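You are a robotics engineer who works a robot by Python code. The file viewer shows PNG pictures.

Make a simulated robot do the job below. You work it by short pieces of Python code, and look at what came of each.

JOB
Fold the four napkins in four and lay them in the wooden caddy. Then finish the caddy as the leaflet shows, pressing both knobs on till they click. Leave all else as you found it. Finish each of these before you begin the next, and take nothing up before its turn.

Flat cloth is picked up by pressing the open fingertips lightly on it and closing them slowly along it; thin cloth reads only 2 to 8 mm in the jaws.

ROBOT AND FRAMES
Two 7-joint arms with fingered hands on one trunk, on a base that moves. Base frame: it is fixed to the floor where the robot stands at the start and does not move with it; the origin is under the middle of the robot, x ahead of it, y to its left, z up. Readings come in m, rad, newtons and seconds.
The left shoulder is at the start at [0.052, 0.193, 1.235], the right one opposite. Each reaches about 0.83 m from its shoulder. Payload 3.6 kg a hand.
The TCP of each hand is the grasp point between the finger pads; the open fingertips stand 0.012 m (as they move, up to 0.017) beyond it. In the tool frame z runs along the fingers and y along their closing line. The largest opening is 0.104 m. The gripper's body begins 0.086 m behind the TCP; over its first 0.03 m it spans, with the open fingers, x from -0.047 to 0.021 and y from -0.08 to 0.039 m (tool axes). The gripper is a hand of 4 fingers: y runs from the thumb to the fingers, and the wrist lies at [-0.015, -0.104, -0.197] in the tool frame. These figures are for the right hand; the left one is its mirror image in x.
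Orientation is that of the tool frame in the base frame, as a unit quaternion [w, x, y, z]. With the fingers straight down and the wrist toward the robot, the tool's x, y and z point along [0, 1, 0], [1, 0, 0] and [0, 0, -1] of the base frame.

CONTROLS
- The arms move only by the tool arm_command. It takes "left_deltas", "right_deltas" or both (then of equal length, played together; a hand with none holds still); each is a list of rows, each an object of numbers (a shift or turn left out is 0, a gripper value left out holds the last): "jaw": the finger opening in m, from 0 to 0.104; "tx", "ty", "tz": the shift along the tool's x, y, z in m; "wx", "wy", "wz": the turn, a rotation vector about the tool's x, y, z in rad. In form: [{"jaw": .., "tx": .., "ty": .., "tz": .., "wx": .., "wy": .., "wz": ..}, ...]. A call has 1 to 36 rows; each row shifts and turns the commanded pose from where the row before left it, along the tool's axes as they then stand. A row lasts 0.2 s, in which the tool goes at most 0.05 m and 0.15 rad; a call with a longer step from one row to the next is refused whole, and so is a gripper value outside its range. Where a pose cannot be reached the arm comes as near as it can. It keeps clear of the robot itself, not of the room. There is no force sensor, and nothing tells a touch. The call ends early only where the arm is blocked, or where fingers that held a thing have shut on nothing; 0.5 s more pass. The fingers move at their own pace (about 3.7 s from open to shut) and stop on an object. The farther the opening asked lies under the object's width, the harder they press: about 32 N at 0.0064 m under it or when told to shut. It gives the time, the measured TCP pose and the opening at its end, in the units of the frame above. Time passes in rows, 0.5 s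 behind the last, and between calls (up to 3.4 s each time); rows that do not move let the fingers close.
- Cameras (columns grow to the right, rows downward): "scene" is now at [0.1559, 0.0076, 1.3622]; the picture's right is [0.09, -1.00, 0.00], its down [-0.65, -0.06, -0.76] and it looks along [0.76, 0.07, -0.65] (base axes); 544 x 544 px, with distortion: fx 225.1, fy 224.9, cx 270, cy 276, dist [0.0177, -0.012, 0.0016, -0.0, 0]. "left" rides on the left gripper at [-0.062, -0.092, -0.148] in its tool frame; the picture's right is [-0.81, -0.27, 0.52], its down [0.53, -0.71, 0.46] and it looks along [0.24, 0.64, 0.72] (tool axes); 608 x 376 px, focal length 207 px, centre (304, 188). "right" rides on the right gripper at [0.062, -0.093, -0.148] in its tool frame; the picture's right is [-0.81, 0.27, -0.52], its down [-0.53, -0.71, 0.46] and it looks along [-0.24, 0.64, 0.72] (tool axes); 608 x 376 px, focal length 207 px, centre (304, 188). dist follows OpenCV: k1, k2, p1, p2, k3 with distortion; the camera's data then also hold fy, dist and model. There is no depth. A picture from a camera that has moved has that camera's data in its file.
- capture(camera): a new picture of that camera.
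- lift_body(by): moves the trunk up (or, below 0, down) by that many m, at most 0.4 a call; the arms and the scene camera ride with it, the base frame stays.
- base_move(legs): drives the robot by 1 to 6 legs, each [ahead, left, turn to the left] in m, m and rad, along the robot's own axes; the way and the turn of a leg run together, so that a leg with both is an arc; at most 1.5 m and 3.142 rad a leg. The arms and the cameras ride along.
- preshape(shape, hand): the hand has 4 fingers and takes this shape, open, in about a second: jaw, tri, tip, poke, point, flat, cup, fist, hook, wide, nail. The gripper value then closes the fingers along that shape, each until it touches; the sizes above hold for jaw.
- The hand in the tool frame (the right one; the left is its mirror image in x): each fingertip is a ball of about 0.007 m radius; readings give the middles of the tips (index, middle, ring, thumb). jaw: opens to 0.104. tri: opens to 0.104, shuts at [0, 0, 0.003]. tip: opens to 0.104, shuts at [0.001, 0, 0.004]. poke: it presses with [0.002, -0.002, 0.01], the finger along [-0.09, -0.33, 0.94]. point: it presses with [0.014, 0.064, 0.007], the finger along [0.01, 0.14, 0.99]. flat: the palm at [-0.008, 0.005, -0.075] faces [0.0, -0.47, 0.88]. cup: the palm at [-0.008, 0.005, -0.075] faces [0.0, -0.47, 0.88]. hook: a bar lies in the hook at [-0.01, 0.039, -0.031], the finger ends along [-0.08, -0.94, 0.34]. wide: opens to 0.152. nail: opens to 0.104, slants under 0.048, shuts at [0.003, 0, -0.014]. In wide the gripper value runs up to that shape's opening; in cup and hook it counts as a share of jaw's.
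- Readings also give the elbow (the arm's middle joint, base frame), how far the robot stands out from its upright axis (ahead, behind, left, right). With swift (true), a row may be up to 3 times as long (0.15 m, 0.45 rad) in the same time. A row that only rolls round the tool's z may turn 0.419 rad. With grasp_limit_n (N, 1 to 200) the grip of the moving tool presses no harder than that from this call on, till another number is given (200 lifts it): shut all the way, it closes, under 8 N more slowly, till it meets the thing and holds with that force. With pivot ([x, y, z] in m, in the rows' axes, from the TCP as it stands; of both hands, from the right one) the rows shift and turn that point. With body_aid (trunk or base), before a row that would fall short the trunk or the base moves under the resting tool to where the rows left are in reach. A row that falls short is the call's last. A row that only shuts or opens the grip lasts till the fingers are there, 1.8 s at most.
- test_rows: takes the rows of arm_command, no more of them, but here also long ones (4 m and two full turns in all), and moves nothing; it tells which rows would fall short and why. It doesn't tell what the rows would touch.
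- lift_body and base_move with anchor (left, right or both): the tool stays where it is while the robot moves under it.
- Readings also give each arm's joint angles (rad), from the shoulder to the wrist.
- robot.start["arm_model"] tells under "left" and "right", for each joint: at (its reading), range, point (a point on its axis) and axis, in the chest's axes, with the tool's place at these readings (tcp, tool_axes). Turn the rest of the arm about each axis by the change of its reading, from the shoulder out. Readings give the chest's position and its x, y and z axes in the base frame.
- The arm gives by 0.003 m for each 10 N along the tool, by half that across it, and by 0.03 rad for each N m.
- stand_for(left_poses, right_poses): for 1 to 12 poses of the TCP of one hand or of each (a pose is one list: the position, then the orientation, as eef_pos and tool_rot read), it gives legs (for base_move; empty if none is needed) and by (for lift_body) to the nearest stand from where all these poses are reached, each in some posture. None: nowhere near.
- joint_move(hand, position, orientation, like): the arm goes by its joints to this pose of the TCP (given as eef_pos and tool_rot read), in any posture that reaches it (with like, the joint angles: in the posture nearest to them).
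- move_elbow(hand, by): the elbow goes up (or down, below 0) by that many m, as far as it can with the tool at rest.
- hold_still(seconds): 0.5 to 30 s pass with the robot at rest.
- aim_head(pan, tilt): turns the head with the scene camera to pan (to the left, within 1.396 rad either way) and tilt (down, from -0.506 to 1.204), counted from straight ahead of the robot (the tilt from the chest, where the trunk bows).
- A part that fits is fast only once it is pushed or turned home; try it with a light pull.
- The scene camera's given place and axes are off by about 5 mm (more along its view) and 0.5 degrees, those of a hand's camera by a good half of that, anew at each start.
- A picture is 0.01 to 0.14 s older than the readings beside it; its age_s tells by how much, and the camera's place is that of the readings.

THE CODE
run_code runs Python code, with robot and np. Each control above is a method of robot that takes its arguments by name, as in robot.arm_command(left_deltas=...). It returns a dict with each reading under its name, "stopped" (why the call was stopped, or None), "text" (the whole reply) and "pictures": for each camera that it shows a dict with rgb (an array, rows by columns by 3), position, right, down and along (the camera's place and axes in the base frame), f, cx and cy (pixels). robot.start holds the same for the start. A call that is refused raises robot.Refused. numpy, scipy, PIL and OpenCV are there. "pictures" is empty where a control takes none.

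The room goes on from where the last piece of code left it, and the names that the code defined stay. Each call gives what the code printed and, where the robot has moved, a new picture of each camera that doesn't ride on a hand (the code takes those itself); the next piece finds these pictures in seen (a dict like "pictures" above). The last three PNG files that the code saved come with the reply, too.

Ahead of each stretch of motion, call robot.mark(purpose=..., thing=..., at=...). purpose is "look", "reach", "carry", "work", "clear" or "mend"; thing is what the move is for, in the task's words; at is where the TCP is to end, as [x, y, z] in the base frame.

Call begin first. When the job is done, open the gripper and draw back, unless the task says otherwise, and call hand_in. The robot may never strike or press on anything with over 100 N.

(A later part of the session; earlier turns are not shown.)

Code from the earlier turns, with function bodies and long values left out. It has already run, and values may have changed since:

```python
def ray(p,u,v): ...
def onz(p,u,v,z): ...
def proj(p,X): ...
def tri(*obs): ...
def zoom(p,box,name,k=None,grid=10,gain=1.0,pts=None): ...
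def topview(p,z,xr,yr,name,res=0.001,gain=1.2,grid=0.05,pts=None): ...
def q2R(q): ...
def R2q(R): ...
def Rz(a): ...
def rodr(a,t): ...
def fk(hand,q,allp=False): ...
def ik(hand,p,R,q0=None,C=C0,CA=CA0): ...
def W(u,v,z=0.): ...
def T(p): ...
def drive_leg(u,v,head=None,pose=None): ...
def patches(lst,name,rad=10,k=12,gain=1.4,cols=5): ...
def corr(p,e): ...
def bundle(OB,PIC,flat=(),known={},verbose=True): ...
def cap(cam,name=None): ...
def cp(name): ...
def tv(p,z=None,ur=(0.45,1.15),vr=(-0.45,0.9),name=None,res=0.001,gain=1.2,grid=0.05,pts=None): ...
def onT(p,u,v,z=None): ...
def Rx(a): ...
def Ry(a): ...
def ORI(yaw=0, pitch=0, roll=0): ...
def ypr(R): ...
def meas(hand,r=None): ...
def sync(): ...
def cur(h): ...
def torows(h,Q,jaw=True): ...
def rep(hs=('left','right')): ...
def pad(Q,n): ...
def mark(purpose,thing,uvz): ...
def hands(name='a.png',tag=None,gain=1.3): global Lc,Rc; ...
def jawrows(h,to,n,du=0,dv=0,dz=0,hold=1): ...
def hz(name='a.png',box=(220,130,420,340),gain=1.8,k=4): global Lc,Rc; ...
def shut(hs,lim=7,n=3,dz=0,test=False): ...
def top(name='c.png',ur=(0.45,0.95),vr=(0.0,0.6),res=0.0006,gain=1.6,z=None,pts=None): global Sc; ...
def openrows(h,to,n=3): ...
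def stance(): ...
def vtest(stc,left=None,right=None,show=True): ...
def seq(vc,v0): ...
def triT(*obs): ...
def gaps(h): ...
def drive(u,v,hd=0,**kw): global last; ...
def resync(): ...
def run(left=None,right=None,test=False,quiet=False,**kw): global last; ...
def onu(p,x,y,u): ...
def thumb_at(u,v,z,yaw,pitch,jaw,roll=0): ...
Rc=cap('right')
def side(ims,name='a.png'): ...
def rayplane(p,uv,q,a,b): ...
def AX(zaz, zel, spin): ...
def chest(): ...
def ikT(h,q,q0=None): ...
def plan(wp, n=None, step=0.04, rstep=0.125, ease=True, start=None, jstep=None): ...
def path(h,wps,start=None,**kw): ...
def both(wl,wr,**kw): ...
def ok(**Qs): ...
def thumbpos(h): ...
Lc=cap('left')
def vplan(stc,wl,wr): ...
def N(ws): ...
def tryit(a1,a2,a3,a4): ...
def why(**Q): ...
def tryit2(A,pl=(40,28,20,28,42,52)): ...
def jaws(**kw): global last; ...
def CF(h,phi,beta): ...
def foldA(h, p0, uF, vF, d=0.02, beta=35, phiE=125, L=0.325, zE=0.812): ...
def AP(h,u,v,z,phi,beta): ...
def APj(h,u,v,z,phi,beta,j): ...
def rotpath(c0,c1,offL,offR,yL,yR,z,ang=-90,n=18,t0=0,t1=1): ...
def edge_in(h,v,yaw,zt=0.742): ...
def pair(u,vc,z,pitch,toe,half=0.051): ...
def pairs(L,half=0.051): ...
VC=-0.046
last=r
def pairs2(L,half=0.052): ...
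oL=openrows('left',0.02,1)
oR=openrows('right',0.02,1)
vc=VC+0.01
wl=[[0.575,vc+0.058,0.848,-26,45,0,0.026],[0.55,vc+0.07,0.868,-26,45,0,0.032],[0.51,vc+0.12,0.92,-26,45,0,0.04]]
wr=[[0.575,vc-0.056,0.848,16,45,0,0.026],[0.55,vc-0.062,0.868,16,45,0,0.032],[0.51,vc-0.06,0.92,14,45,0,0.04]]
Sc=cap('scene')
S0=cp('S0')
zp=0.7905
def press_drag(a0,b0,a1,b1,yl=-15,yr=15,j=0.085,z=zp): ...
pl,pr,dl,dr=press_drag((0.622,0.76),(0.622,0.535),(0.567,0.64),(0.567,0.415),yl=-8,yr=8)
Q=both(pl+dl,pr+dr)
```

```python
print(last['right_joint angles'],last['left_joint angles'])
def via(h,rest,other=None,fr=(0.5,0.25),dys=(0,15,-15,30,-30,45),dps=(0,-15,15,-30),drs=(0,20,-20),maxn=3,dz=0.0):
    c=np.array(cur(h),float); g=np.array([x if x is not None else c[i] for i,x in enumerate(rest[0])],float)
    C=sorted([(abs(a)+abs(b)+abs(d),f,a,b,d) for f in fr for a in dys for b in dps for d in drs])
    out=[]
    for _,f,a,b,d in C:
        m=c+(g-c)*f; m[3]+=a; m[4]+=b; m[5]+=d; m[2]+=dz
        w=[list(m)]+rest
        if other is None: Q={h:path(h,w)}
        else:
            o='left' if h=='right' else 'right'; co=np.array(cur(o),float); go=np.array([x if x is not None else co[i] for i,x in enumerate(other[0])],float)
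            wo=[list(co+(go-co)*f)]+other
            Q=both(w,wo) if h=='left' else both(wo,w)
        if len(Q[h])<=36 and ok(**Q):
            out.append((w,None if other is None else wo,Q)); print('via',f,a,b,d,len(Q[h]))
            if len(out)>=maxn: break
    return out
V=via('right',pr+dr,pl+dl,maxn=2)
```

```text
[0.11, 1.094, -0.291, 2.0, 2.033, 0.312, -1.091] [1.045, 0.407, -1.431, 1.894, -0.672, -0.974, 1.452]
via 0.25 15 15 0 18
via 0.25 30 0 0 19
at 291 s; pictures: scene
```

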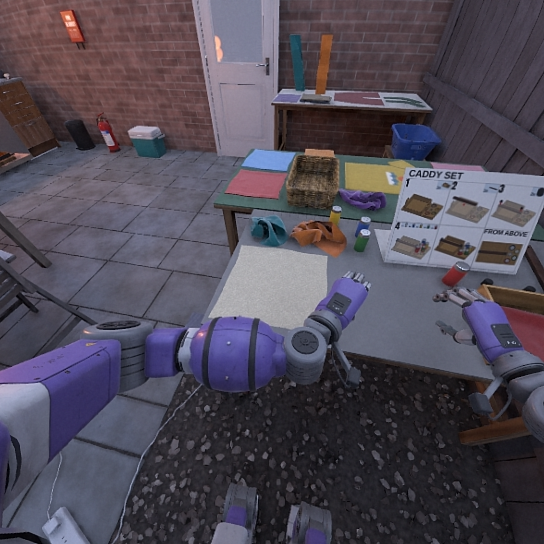

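```python
w,wo,_=V[0]
r=run(**both(wo[:-1],w[:-1]))
mark('work','white napkin',dl[0][:3])
r=run(**both([[0.60,0.745,zp,-8,0,0,0.085]]+dl,[[0.60,0.52,zp,8,0,0,0.085]]+dr,step=0.02))
top(ur=(0.42,0.90),vr=(0.28,0.80),res=0.0005,z=0.785,gain=1.1); hands(gain=1.0)
```

```text
t 294.8
left at [0.6219 0.7608 0.7925] [-8.2  0.3 -0. ] w 0.0846 | err mm [-0.1  0.8  2. ] tips [[0.05, 0.0043], [0.05, 0.0039], [0.0496, 0.0014], [-0.0503, 0.0036]]
right at [0.6226 0.5355 0.7919] [ 8.   0.5 -0.2] w 0.0853 | err mm [0.6 0.5 1.4] tips [[0.0486, 0.0045], [0.0488, 0.0044], [0.0494, 0.0], [-0.05, 0.0026]]
t 297.1
left at [0.5674 0.6409 0.792 ] [-8.1  0.4  0.2] w 0.0839 | err mm [0.4 0.9 1.5] tips [[0.05, 0.0043], [0.048, 0.0037], [0.0496, 0.0014], [-0.0503, 0.0036]]
right at [0.567  0.4157 0.792 ] [ 8.   0.4 -0.3] w 0.0864 | err mm [-0.   0.7  1.5] tips [[0.0486, 0.0045], [0.0488, 0.0044], [0.0494, 0.0], [-0.0512, 0.0028]]
at 297 s; pictures: scene, c.png, a.png
```

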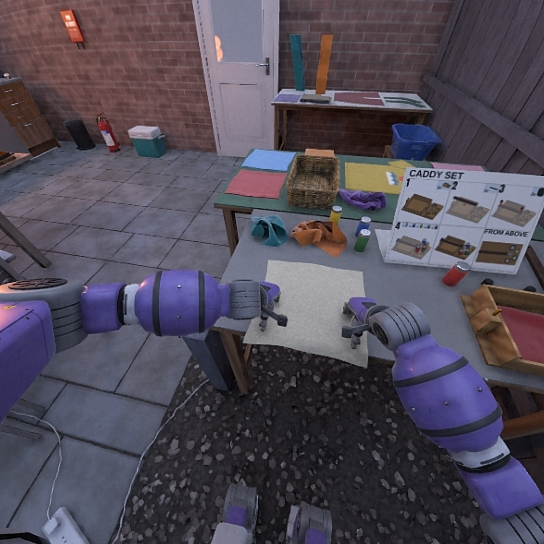

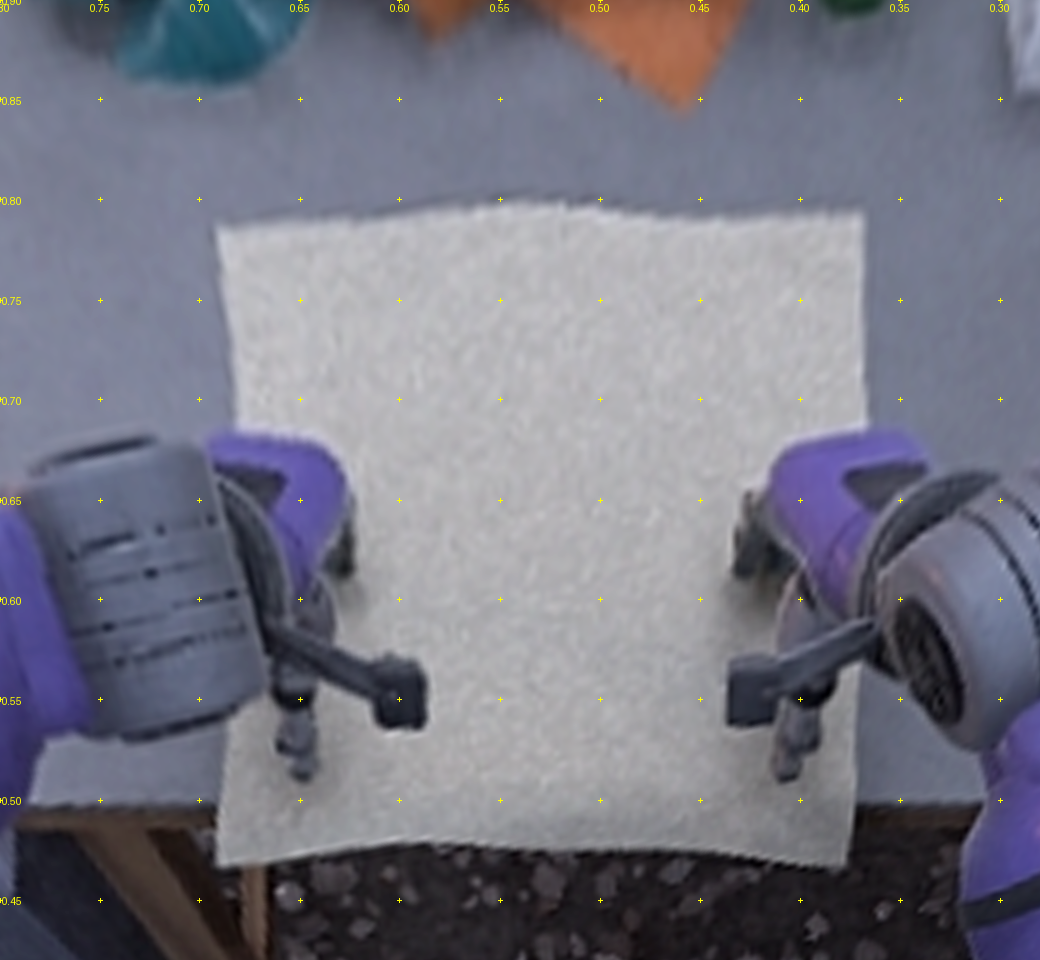

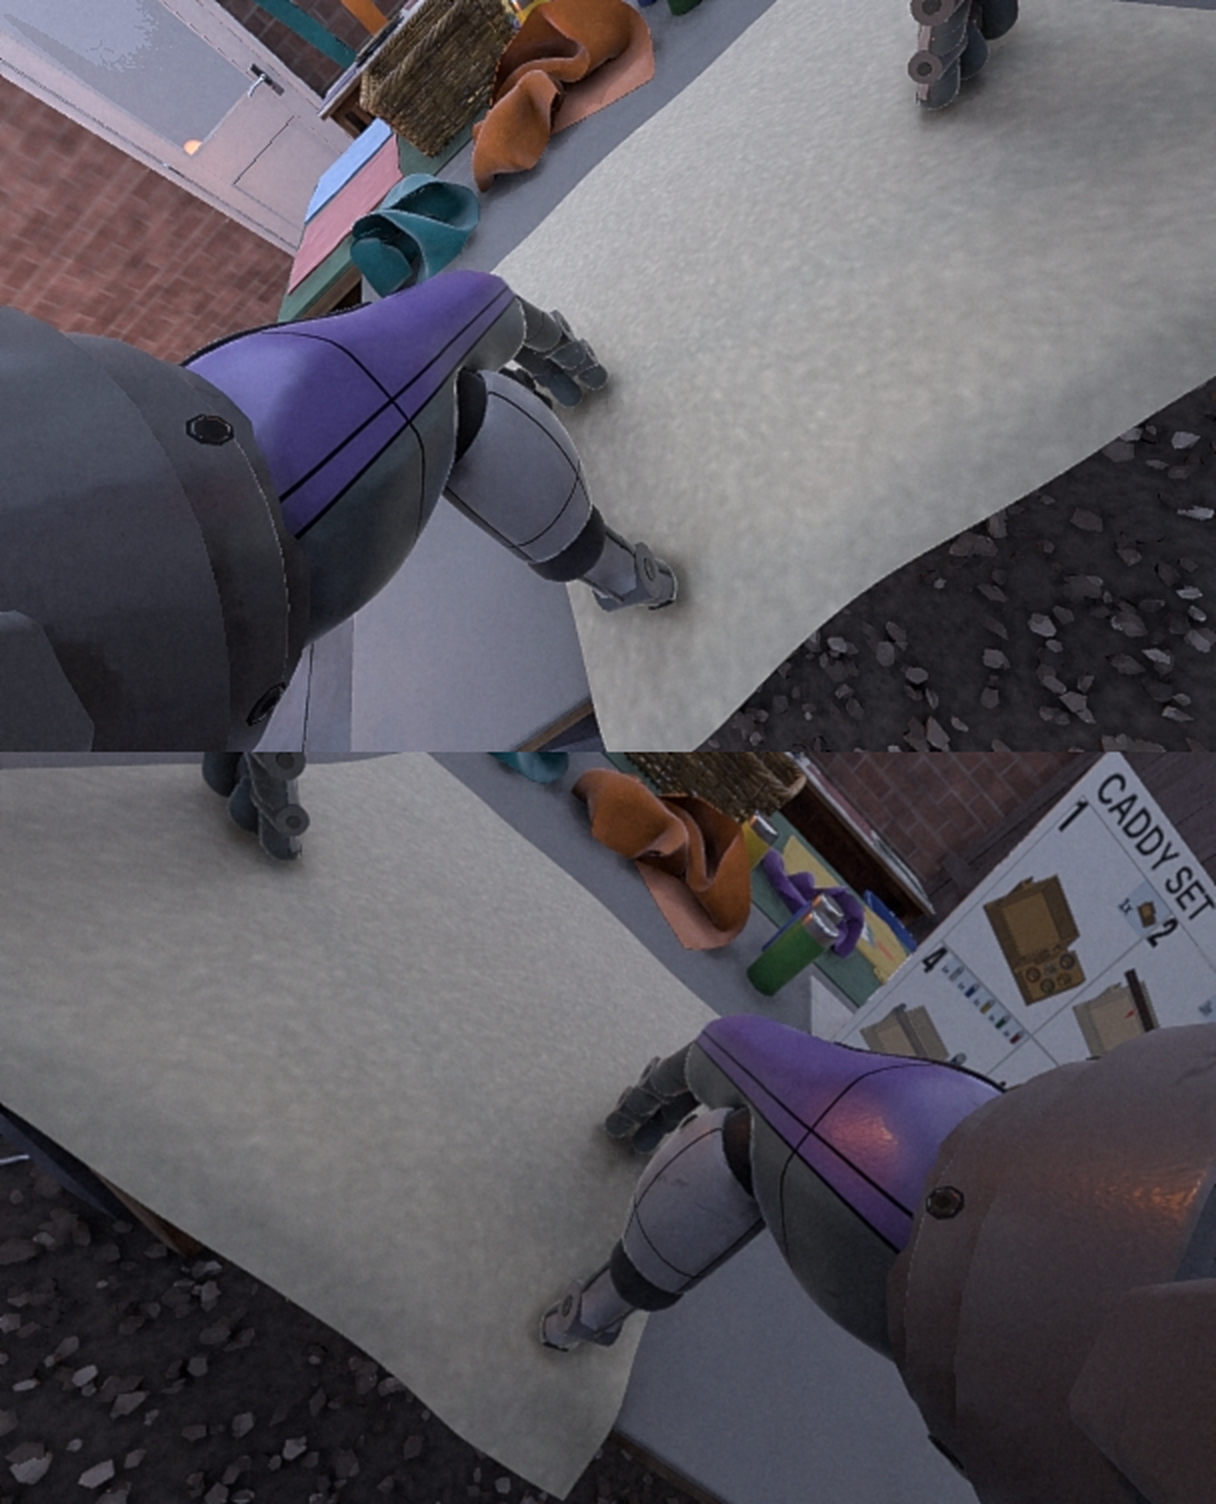

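```python
def edge_wps(h,v,toe=25,z0=0.741):
    y=-toe if h=='left' else toe
    return [[0.445,v-(0.012 if h=='right' else -0.012),0.835,y,48,0,0.06],thumb_at(0.45,v,z0,y,62,0.06),thumb_at(0.488,v,z0,y,62,0.056),
            thumb_at(0.489,v,0.757,y,62,0.047),thumb_at(0.486,v,0.768,y,61,0.038),thumb_at(0.485,v,0.776,y,60,0.03)]
cl,cr=cur('left'),cur('right')
wl=[[0.555,cl[1]+0.005,0.825,-10,8,0,0.075]]+edge_wps('left',0.672)
wr=[[0.555,cr[1]-0.005,0.825,10,8,0,0.075]]+edge_wps('right',0.396)
Q=both(wl,wr); why(**Q); print(len(Q['left']))
if ok(**Q):
    mark('reach','white napkin',wl[-1][:3])
    r=run(**Q); print(thumbpos('left'),thumbpos('right')); hands(gain=1.2); top(ur=(0.42,0.56),vr=(0.33,0.73),res=0.0003,z=0.785,gain=1.1)
```

```text
every row is in reach
13
t 300.2
left at [0.4921 0.6693 0.7969] [-25.1  59.7  -0.1] w 0.0367 | err mm [-0.6  0.9  0.1] tips [[0.0246, 0.0036], [0.0256, 0.004], [0.0243, 0.0003], [-0.0272, 0.0032]]
right at [0.4929 0.4    0.797 ] [24.8 60.   0.2] w 0.0374 | err mm [0.2 0.4 0.2] tips [[0.0247, 0.0037], [0.0262, 0.0049], [0.0258, 0.0006], [-0.0272, 0.0022]]
[0.48224211 0.67406759 0.77179911] [0.48252446 0.39461637 0.77234643]
at 301 s; pictures: scene, a.png, c.png
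```

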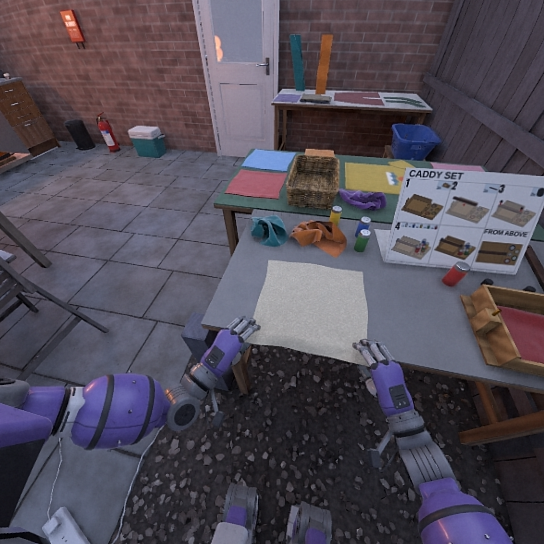

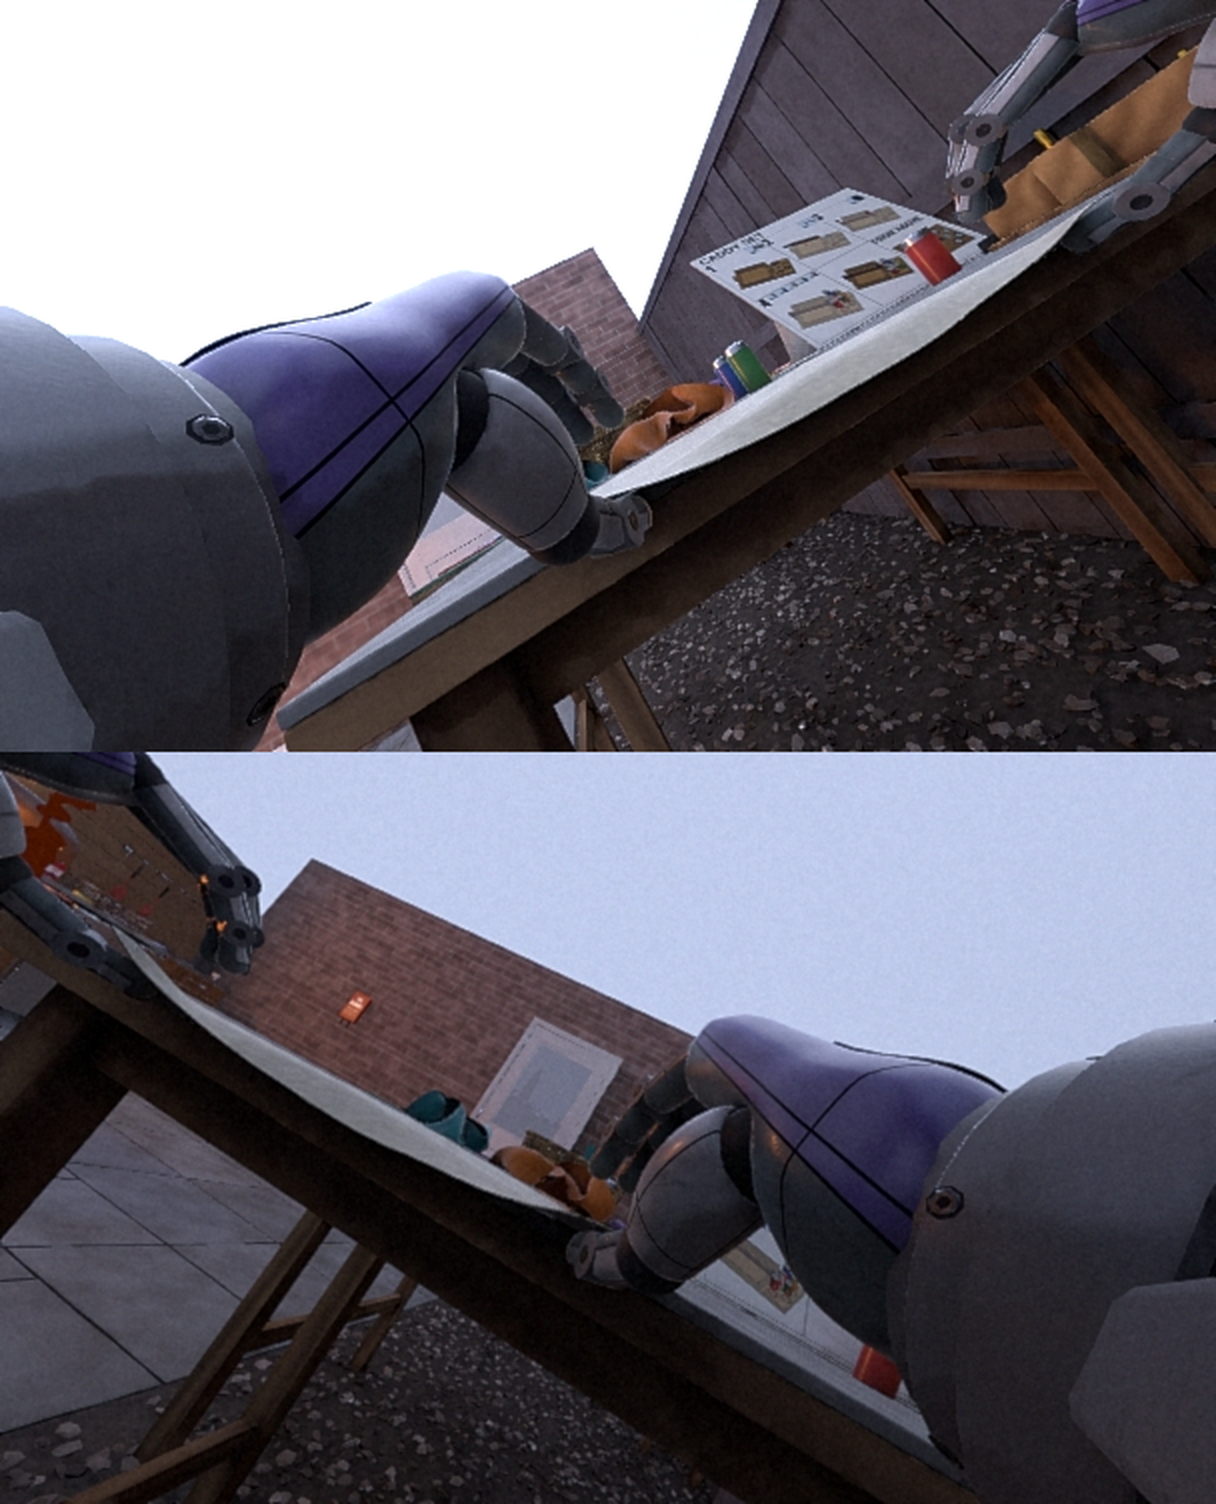

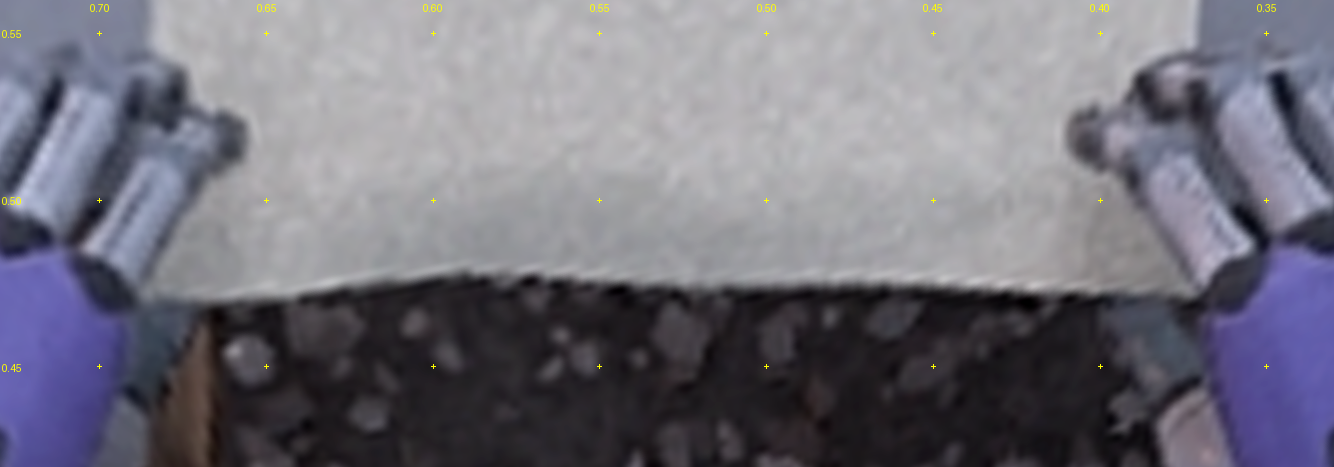

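```python
r=shut(['left','right'],7,3)
print(gaps('left'),gaps('right'))
wl=N([[0.458,0.671,0.815,-25,56,0],[0.422,0.672,0.848,-25,48,0]])
wr=N([[0.458,0.398,0.815,25,56,0],[0.422,0.396,0.848,25,48,0]])
mark('work','white napkin',(0.422,0.672,0.848))
r=run(**both(wl,wr,step=0.025)); print(gaps('left'),gaps('right'))
top(ur=(0.40,0.82),vr=(0.28,0.78),res=0.0005,z=0.785,gain=1.1); hands(gain=1.2)
```

```text
t 303.4
left at [0.4926 0.6694 0.7971] [-25.1  59.8  -0. ] w 0.0 | err mm [-0.2  1.1  0.3] tips [[0.0047, 0.0051], [0.0019, 0.0037], [0.0001, -0.0002], [-0.0074, 0.0039]]
right at [0.4929 0.3999 0.7968] [24.5 60.   0.3] w 0.0 | err mm [ 0.2  0.3 -0. ] tips [[0.0049, 0.0054], [0.0015, 0.0041], [-0.0001, -0.0002], [-0.0101, 0.0044]]
[0.0121 0.0093 0.0075] [0.015  0.0116 0.01  ]
t 305.3
left at [0.4209 0.6727 0.8483] [-25.3  47.8   0. ] w 0.0 | err mm [-1.1  0.7  0.3] tips [[0.0047, 0.0051], [0.0019, 0.0037], [0.0001, -0.0002], [-0.0074, 0.0039]]
right at [0.4222 0.3969 0.8479] [25.1 47.9 -0.2] w 0.0 | err mm [ 0.2  0.9 -0.1] tips [[0.0044, 0.0054], [0.0006, 0.0051], [-0.0001, -0.0002], [-0.0103, 0.004]]
[0.0121 0.0093 0.0075] [0.0147 0.0109 0.0102]
at 306 s; pictures: scene, c.png, a.png
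```

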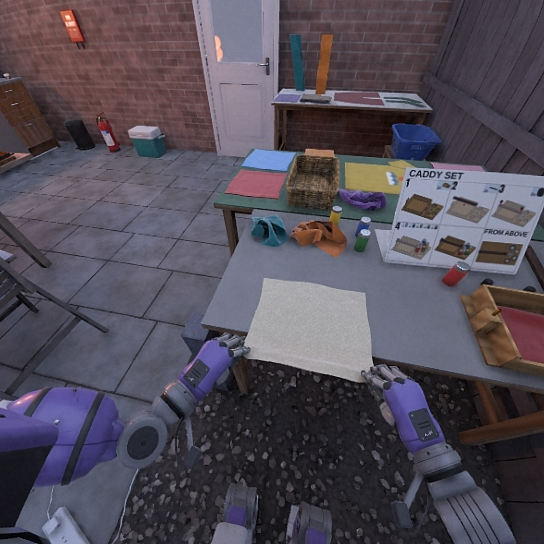

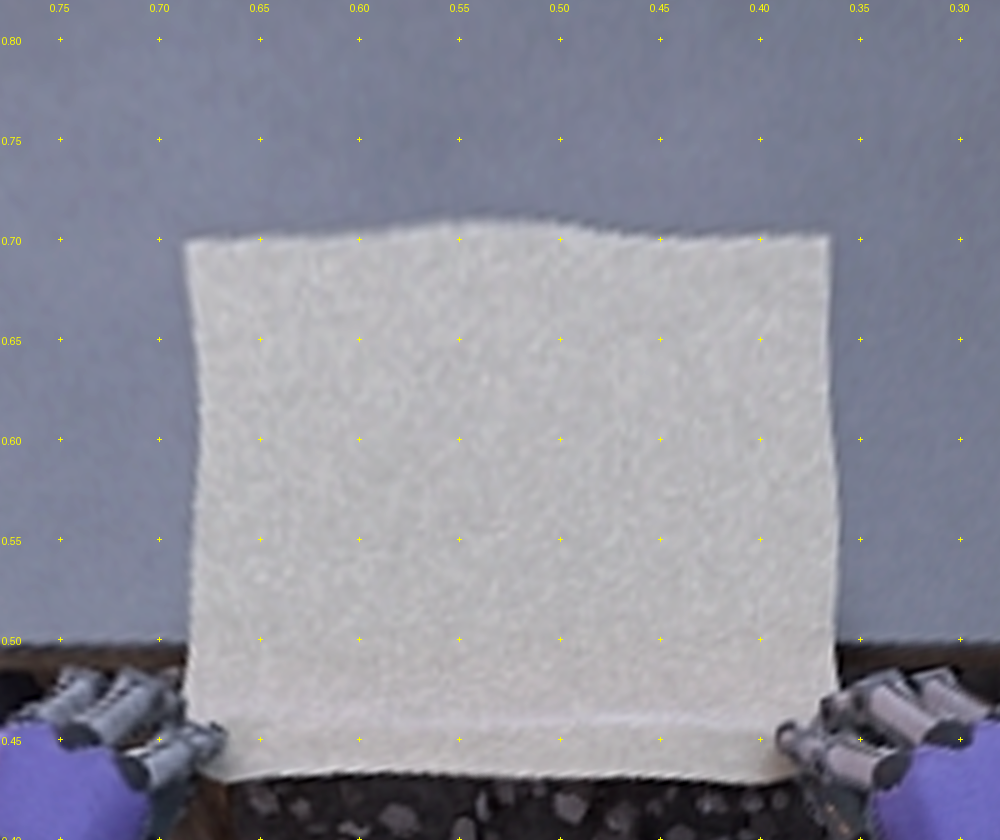

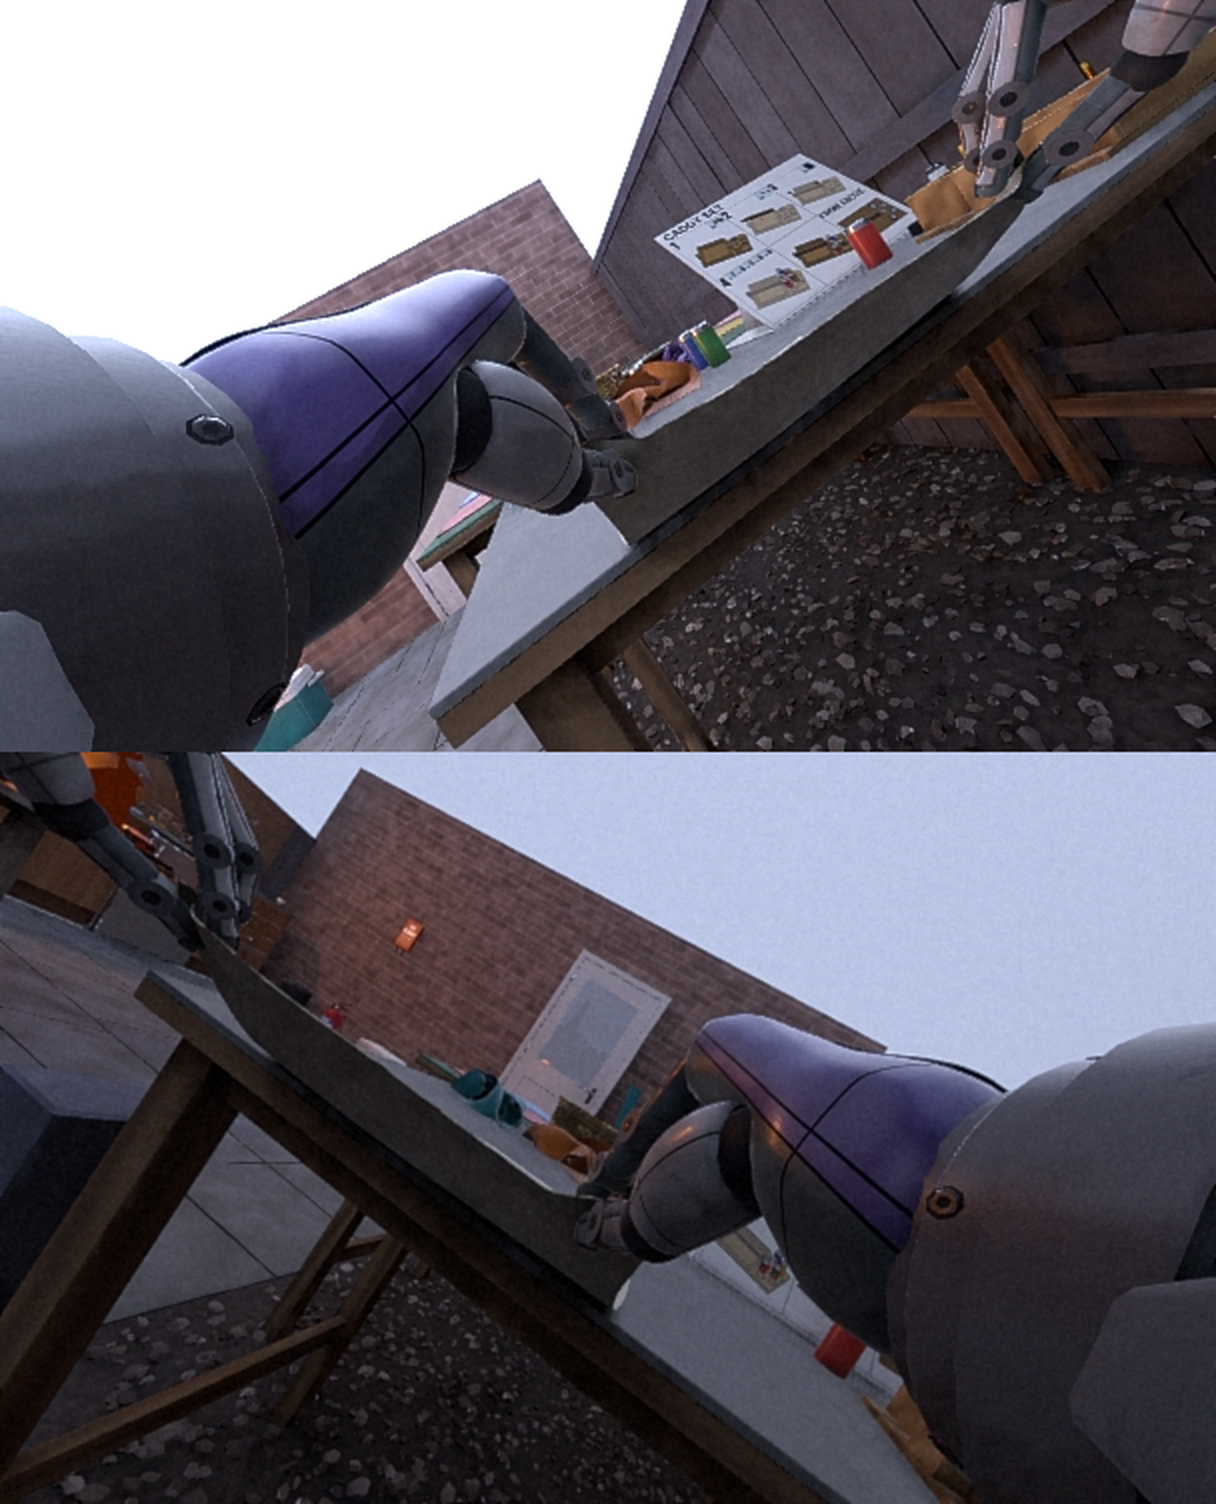

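```python
def foldpath(uFl,uFr,vl,vr,phE=120,dE=0.031):
    cl,cr=cur('left'),cur('right'); out=[]
    pts=[(-0.228,0.895,65,25,0.2),(-0.162,0.924,88,22,0.5),(-0.10,0.875,106,19,0.8),(-0.062,0.838,phE-4,17,1),(-dE,0.812,phE,15,1)]
    wl=[AP('left',uFl+du,cl[1]+(vl-cl[1])*f,z,ph,b) for du,z,ph,b,f in pts]
    wr=[AP('right',uFr+du,cr[1]+(vr-cr[1])*f,z,ph,b) for du,z,ph,b,f in pts]
    return wl,wr
for ph in (123,120,117,114):
    wl,wr=foldpath(0.70,0.702,0.665,0.389,ph)
    Q=both(wl,wr,step=0.022); o=ok(**Q); print(ph,len(Q['left']),o)
    if o: break
if o:
    mark('work','white napkin',wl[-1][:3])
    r=run(**Q); print(gaps('left'),gaps('right'))
    top(ur=(0.45,0.82),vr=(0.28,0.78),res=0.0005,z=0.785,gain=1.1); hands(gain=1.0)
else: why(**Q)
```

```text
123 19 True
t 309.8
left at [0.6681 0.6654 0.8127] [ -0.1 -32.7 -15.1] w 0.0 | err mm [-0.9  0.4  0.7] tips [[0.0047, 0.0051], [0.0019, 0.0037], [0.0001, -0.0002], [-0.0056, 0.0044]]
right at [0.6711 0.3896 0.8125] [ -0.1 -33.1  15. ] w 0.0 | err mm [0.1 0.6 0.5] tips [[0.0044, 0.0054], [0.0006, 0.0051], [-0.0001, -0.0002], [-0.0101, 0.0047]]
[0.0103 0.0075 0.0057] [0.0145 0.0107 0.01  ]
at 311 s; pictures: scene, c.png, a.png
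```

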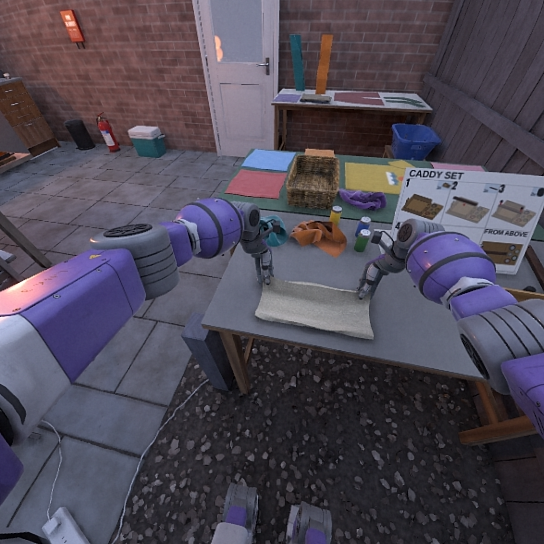

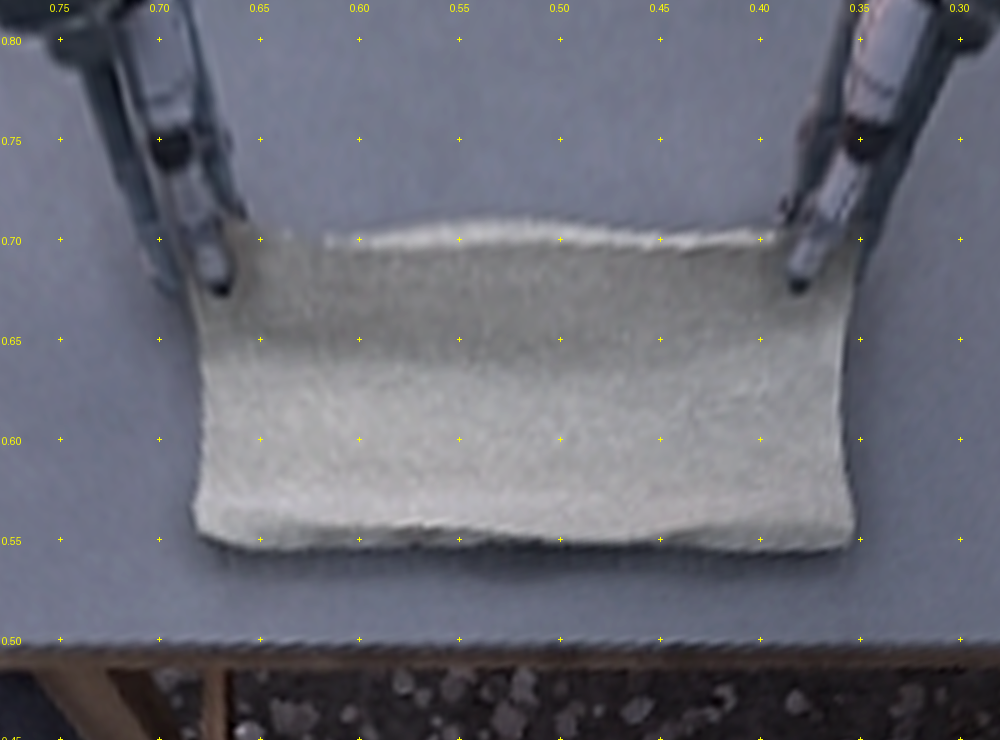

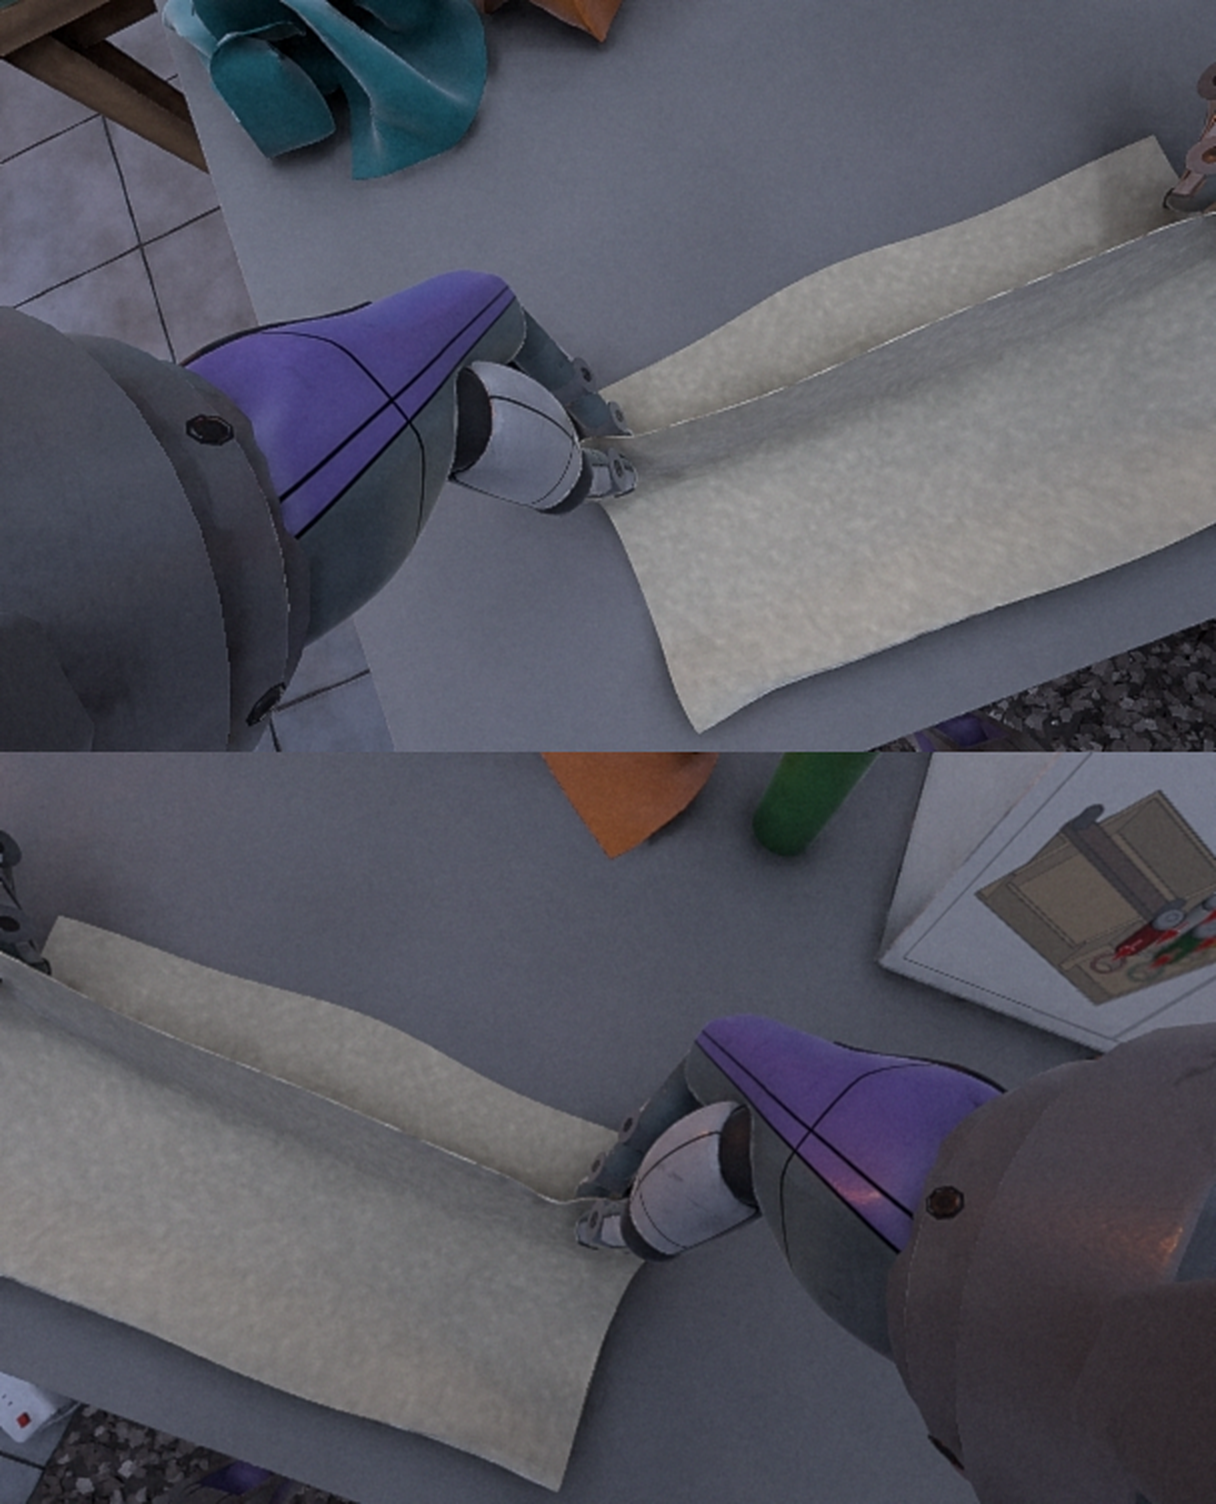

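```python
def release_far():
    cl,cr=cur('left'),cur('right')
    oL=openrows('left',0.022,1); oR=openrows('right',0.022,1)
    seq=[(0.010,0.003,0.818,116,0.029),(0.024,0.006,0.826,108,0.035),(0.028,0.006,0.865,102,0.042)]
    wl=[APj('left',cl[0]+du,cl[1]+dv,z,ph,15,j) for du,dv,z,ph,j in seq]
    wr=[APj('right',cr[0]+du,cr[1]-dv,z,ph,15,j) for du,dv,z,ph,j in seq]
    Q=both(wl,wr)
    for h in Q:
        for row in Q[h]: row[6]=max(row[6],0.025)
    return {'left':np.vstack([oL,Q['left']]),'right':np.vstack([oR,Q['right']])}
Q=release_far(); why(**Q)
if ok(**Q):
    mark('clear','white napkin',Q['left'][-1][:3])
    r=run(**Q)
    top(ur=(0.45,0.82),vr=(0.28,0.78),res=0.0005,z=0.785,gain=1.1); hands(gain=1.0)
```

```text
every row is in reach
t 314.9
left at [0.6967 0.6723 0.8649] [ -0.1 -11.8 -15.1] w 0.0407 | err mm [-0.3  1.3 -0.1] tips [[0.0286, 0.0042], [0.0285, 0.0035], [0.0276, 0.0005], [-0.0293, 0.0037]]
right at [0.699  0.3831 0.8645] [ -0.2 -12.   14.9] w 0.0407 | err mm [-0.   0.1 -0.5] tips [[0.0282, 0.0042], [0.0279, 0.0038], [0.0284, 0.0003], [-0.0284, 0.0034]]
at 315 s; pictures: scene, c.png, a.png
```

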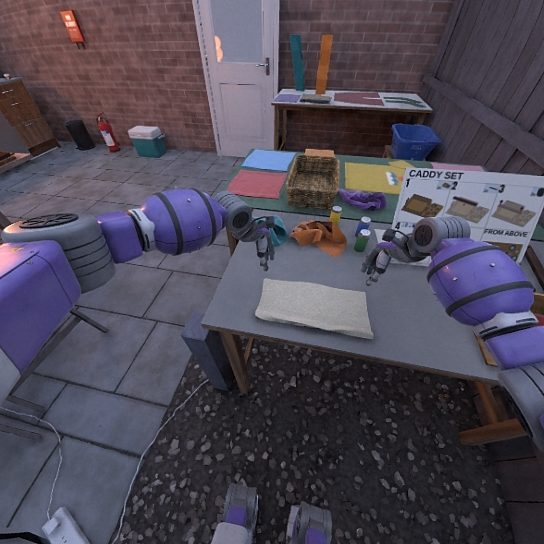

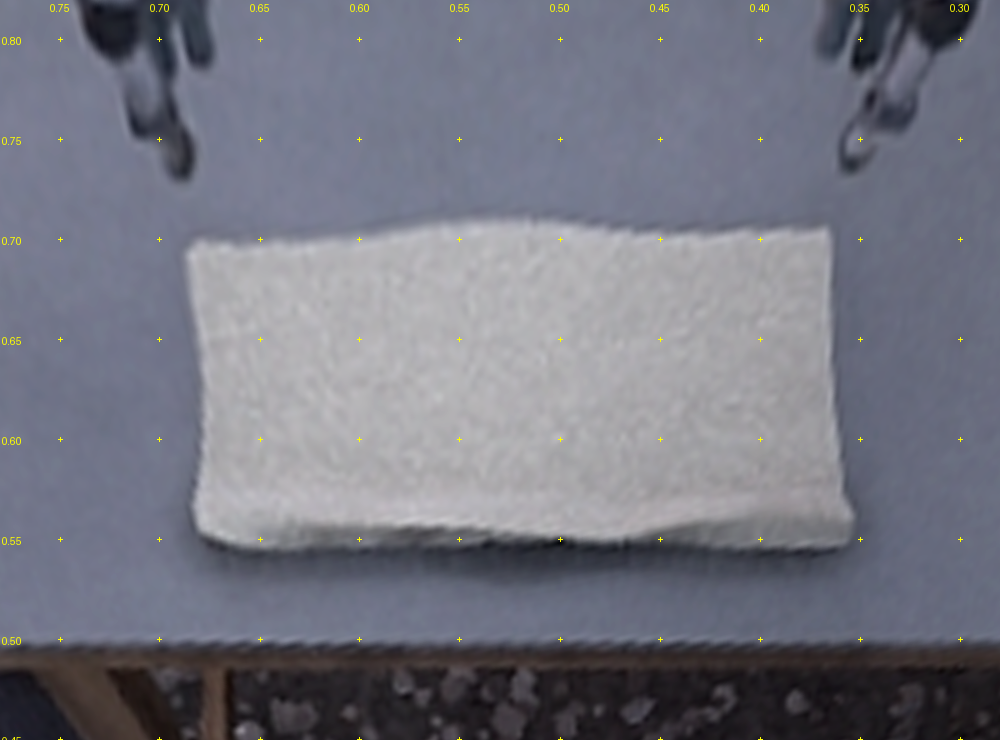

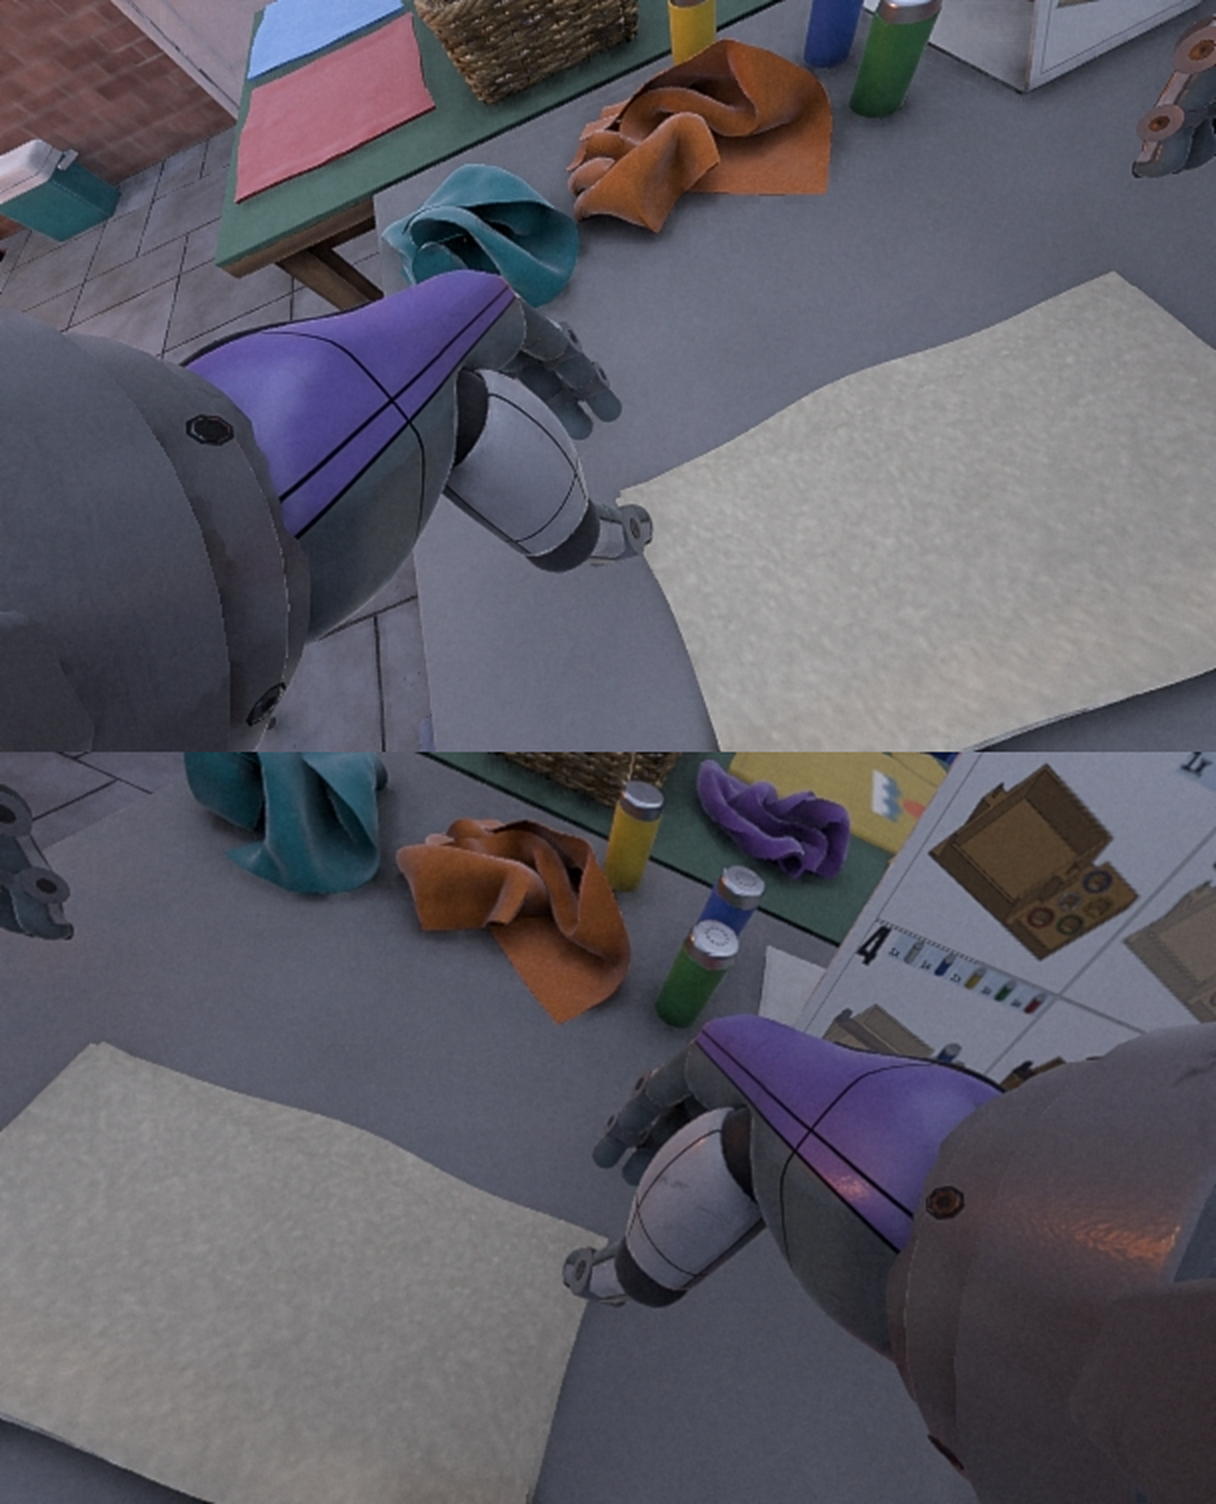

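```python
PL315,PR315,PS315=Lc,Rc,Sc
def rotplan(c0,c1,ccw,far=0.095,near=0.092,yfar=38,ynear=48,z=0.7925,ang=90,j=0.06):
    if ccw: wl,wr=rotpath(c0,c1,(0.008,near),(0.008,-far),-ynear,-yfar,z,ang=ang,n=14)
    else: wl,wr=rotpath(c0,c1,(0.008,far),(0.008,-near),yfar,ynear,z,ang=-ang,n=14)
    pl=[[*wl[0][:2],z+0.03,*wl[0][3:],j],[*wl[0][:2],z+0.008,*wl[0][3:],j]]+[w+[j] for w in wl]
    pr=[[*wr[0][:2],z+0.03,*wr[0][3:],j],[*wr[0][:2],z+0.008,*wr[0][3:],j]]+[w+[j] for w in wr]
    return pl,pr
pl,pr=rotplan((0.623,0.523),(0.632,0.51),True)
Q=both(pl,pr); why(**Q); print(len(Q['left']),np.round(pl[-1],3),np.round(pr[-1],3))
if ok(**Q):
    mark('reach','white napkin',pl[2][:3]); r=run(**both(pl[:3],pr[:3]))
    mark('work','white napkin',pl[-1][:3]); r=run(**both(pl[3:],pr[3:]))
    top(ur=(0.42,0.85),vr=(0.28,0.78),res=0.0005,z=0.785,gain=1.1); hands(gain=1.0)
```

```text
every row is in reach
25 [ 0.54   0.518  0.792 42.     0.     0.     0.06 ] [ 0.727  0.518  0.792 52.     0.     0.     0.06 ]
t 317.4
left at [0.6312 0.6161 0.7932] [-48.1   0.1   0.1] w 0.0587 | err mm [0.2 1.1 0.7] tips [[0.0376, 0.0041], [0.0363, 0.004], [0.038, 0.0], [-0.0377, 0.0032]]
right at [0.6312 0.4282 0.7928] [-38.1   0.3  -0. ] w 0.0598 | err mm [0.2 0.2 0.3] tips [[0.0371, 0.0037], [0.0364, 0.0043], [0.0382, 0.0002], [-0.0382, 0.0026]]
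t 321.1
left at [0.5402 0.5183 0.7931] [42.  -0.2 -0.1] w 0.0598 | err mm [0.2 0.3 0.6] tips [[0.0376, 0.0041], [0.0365, 0.0029], [0.038, 0.0], [-0.0377, 0.0032]]
right at [0.7274 0.518  0.7929] [51.9 -0.1 -0.1] w 0.0601 | err mm [ 0.4 -0.   0.4] tips [[0.0365, 0.0032], [0.0364, 0.0043], [0.0382, 0.0002], [-0.0382, 0.0026]]
at 321 s; pictures: scene, c.png, a.png
```

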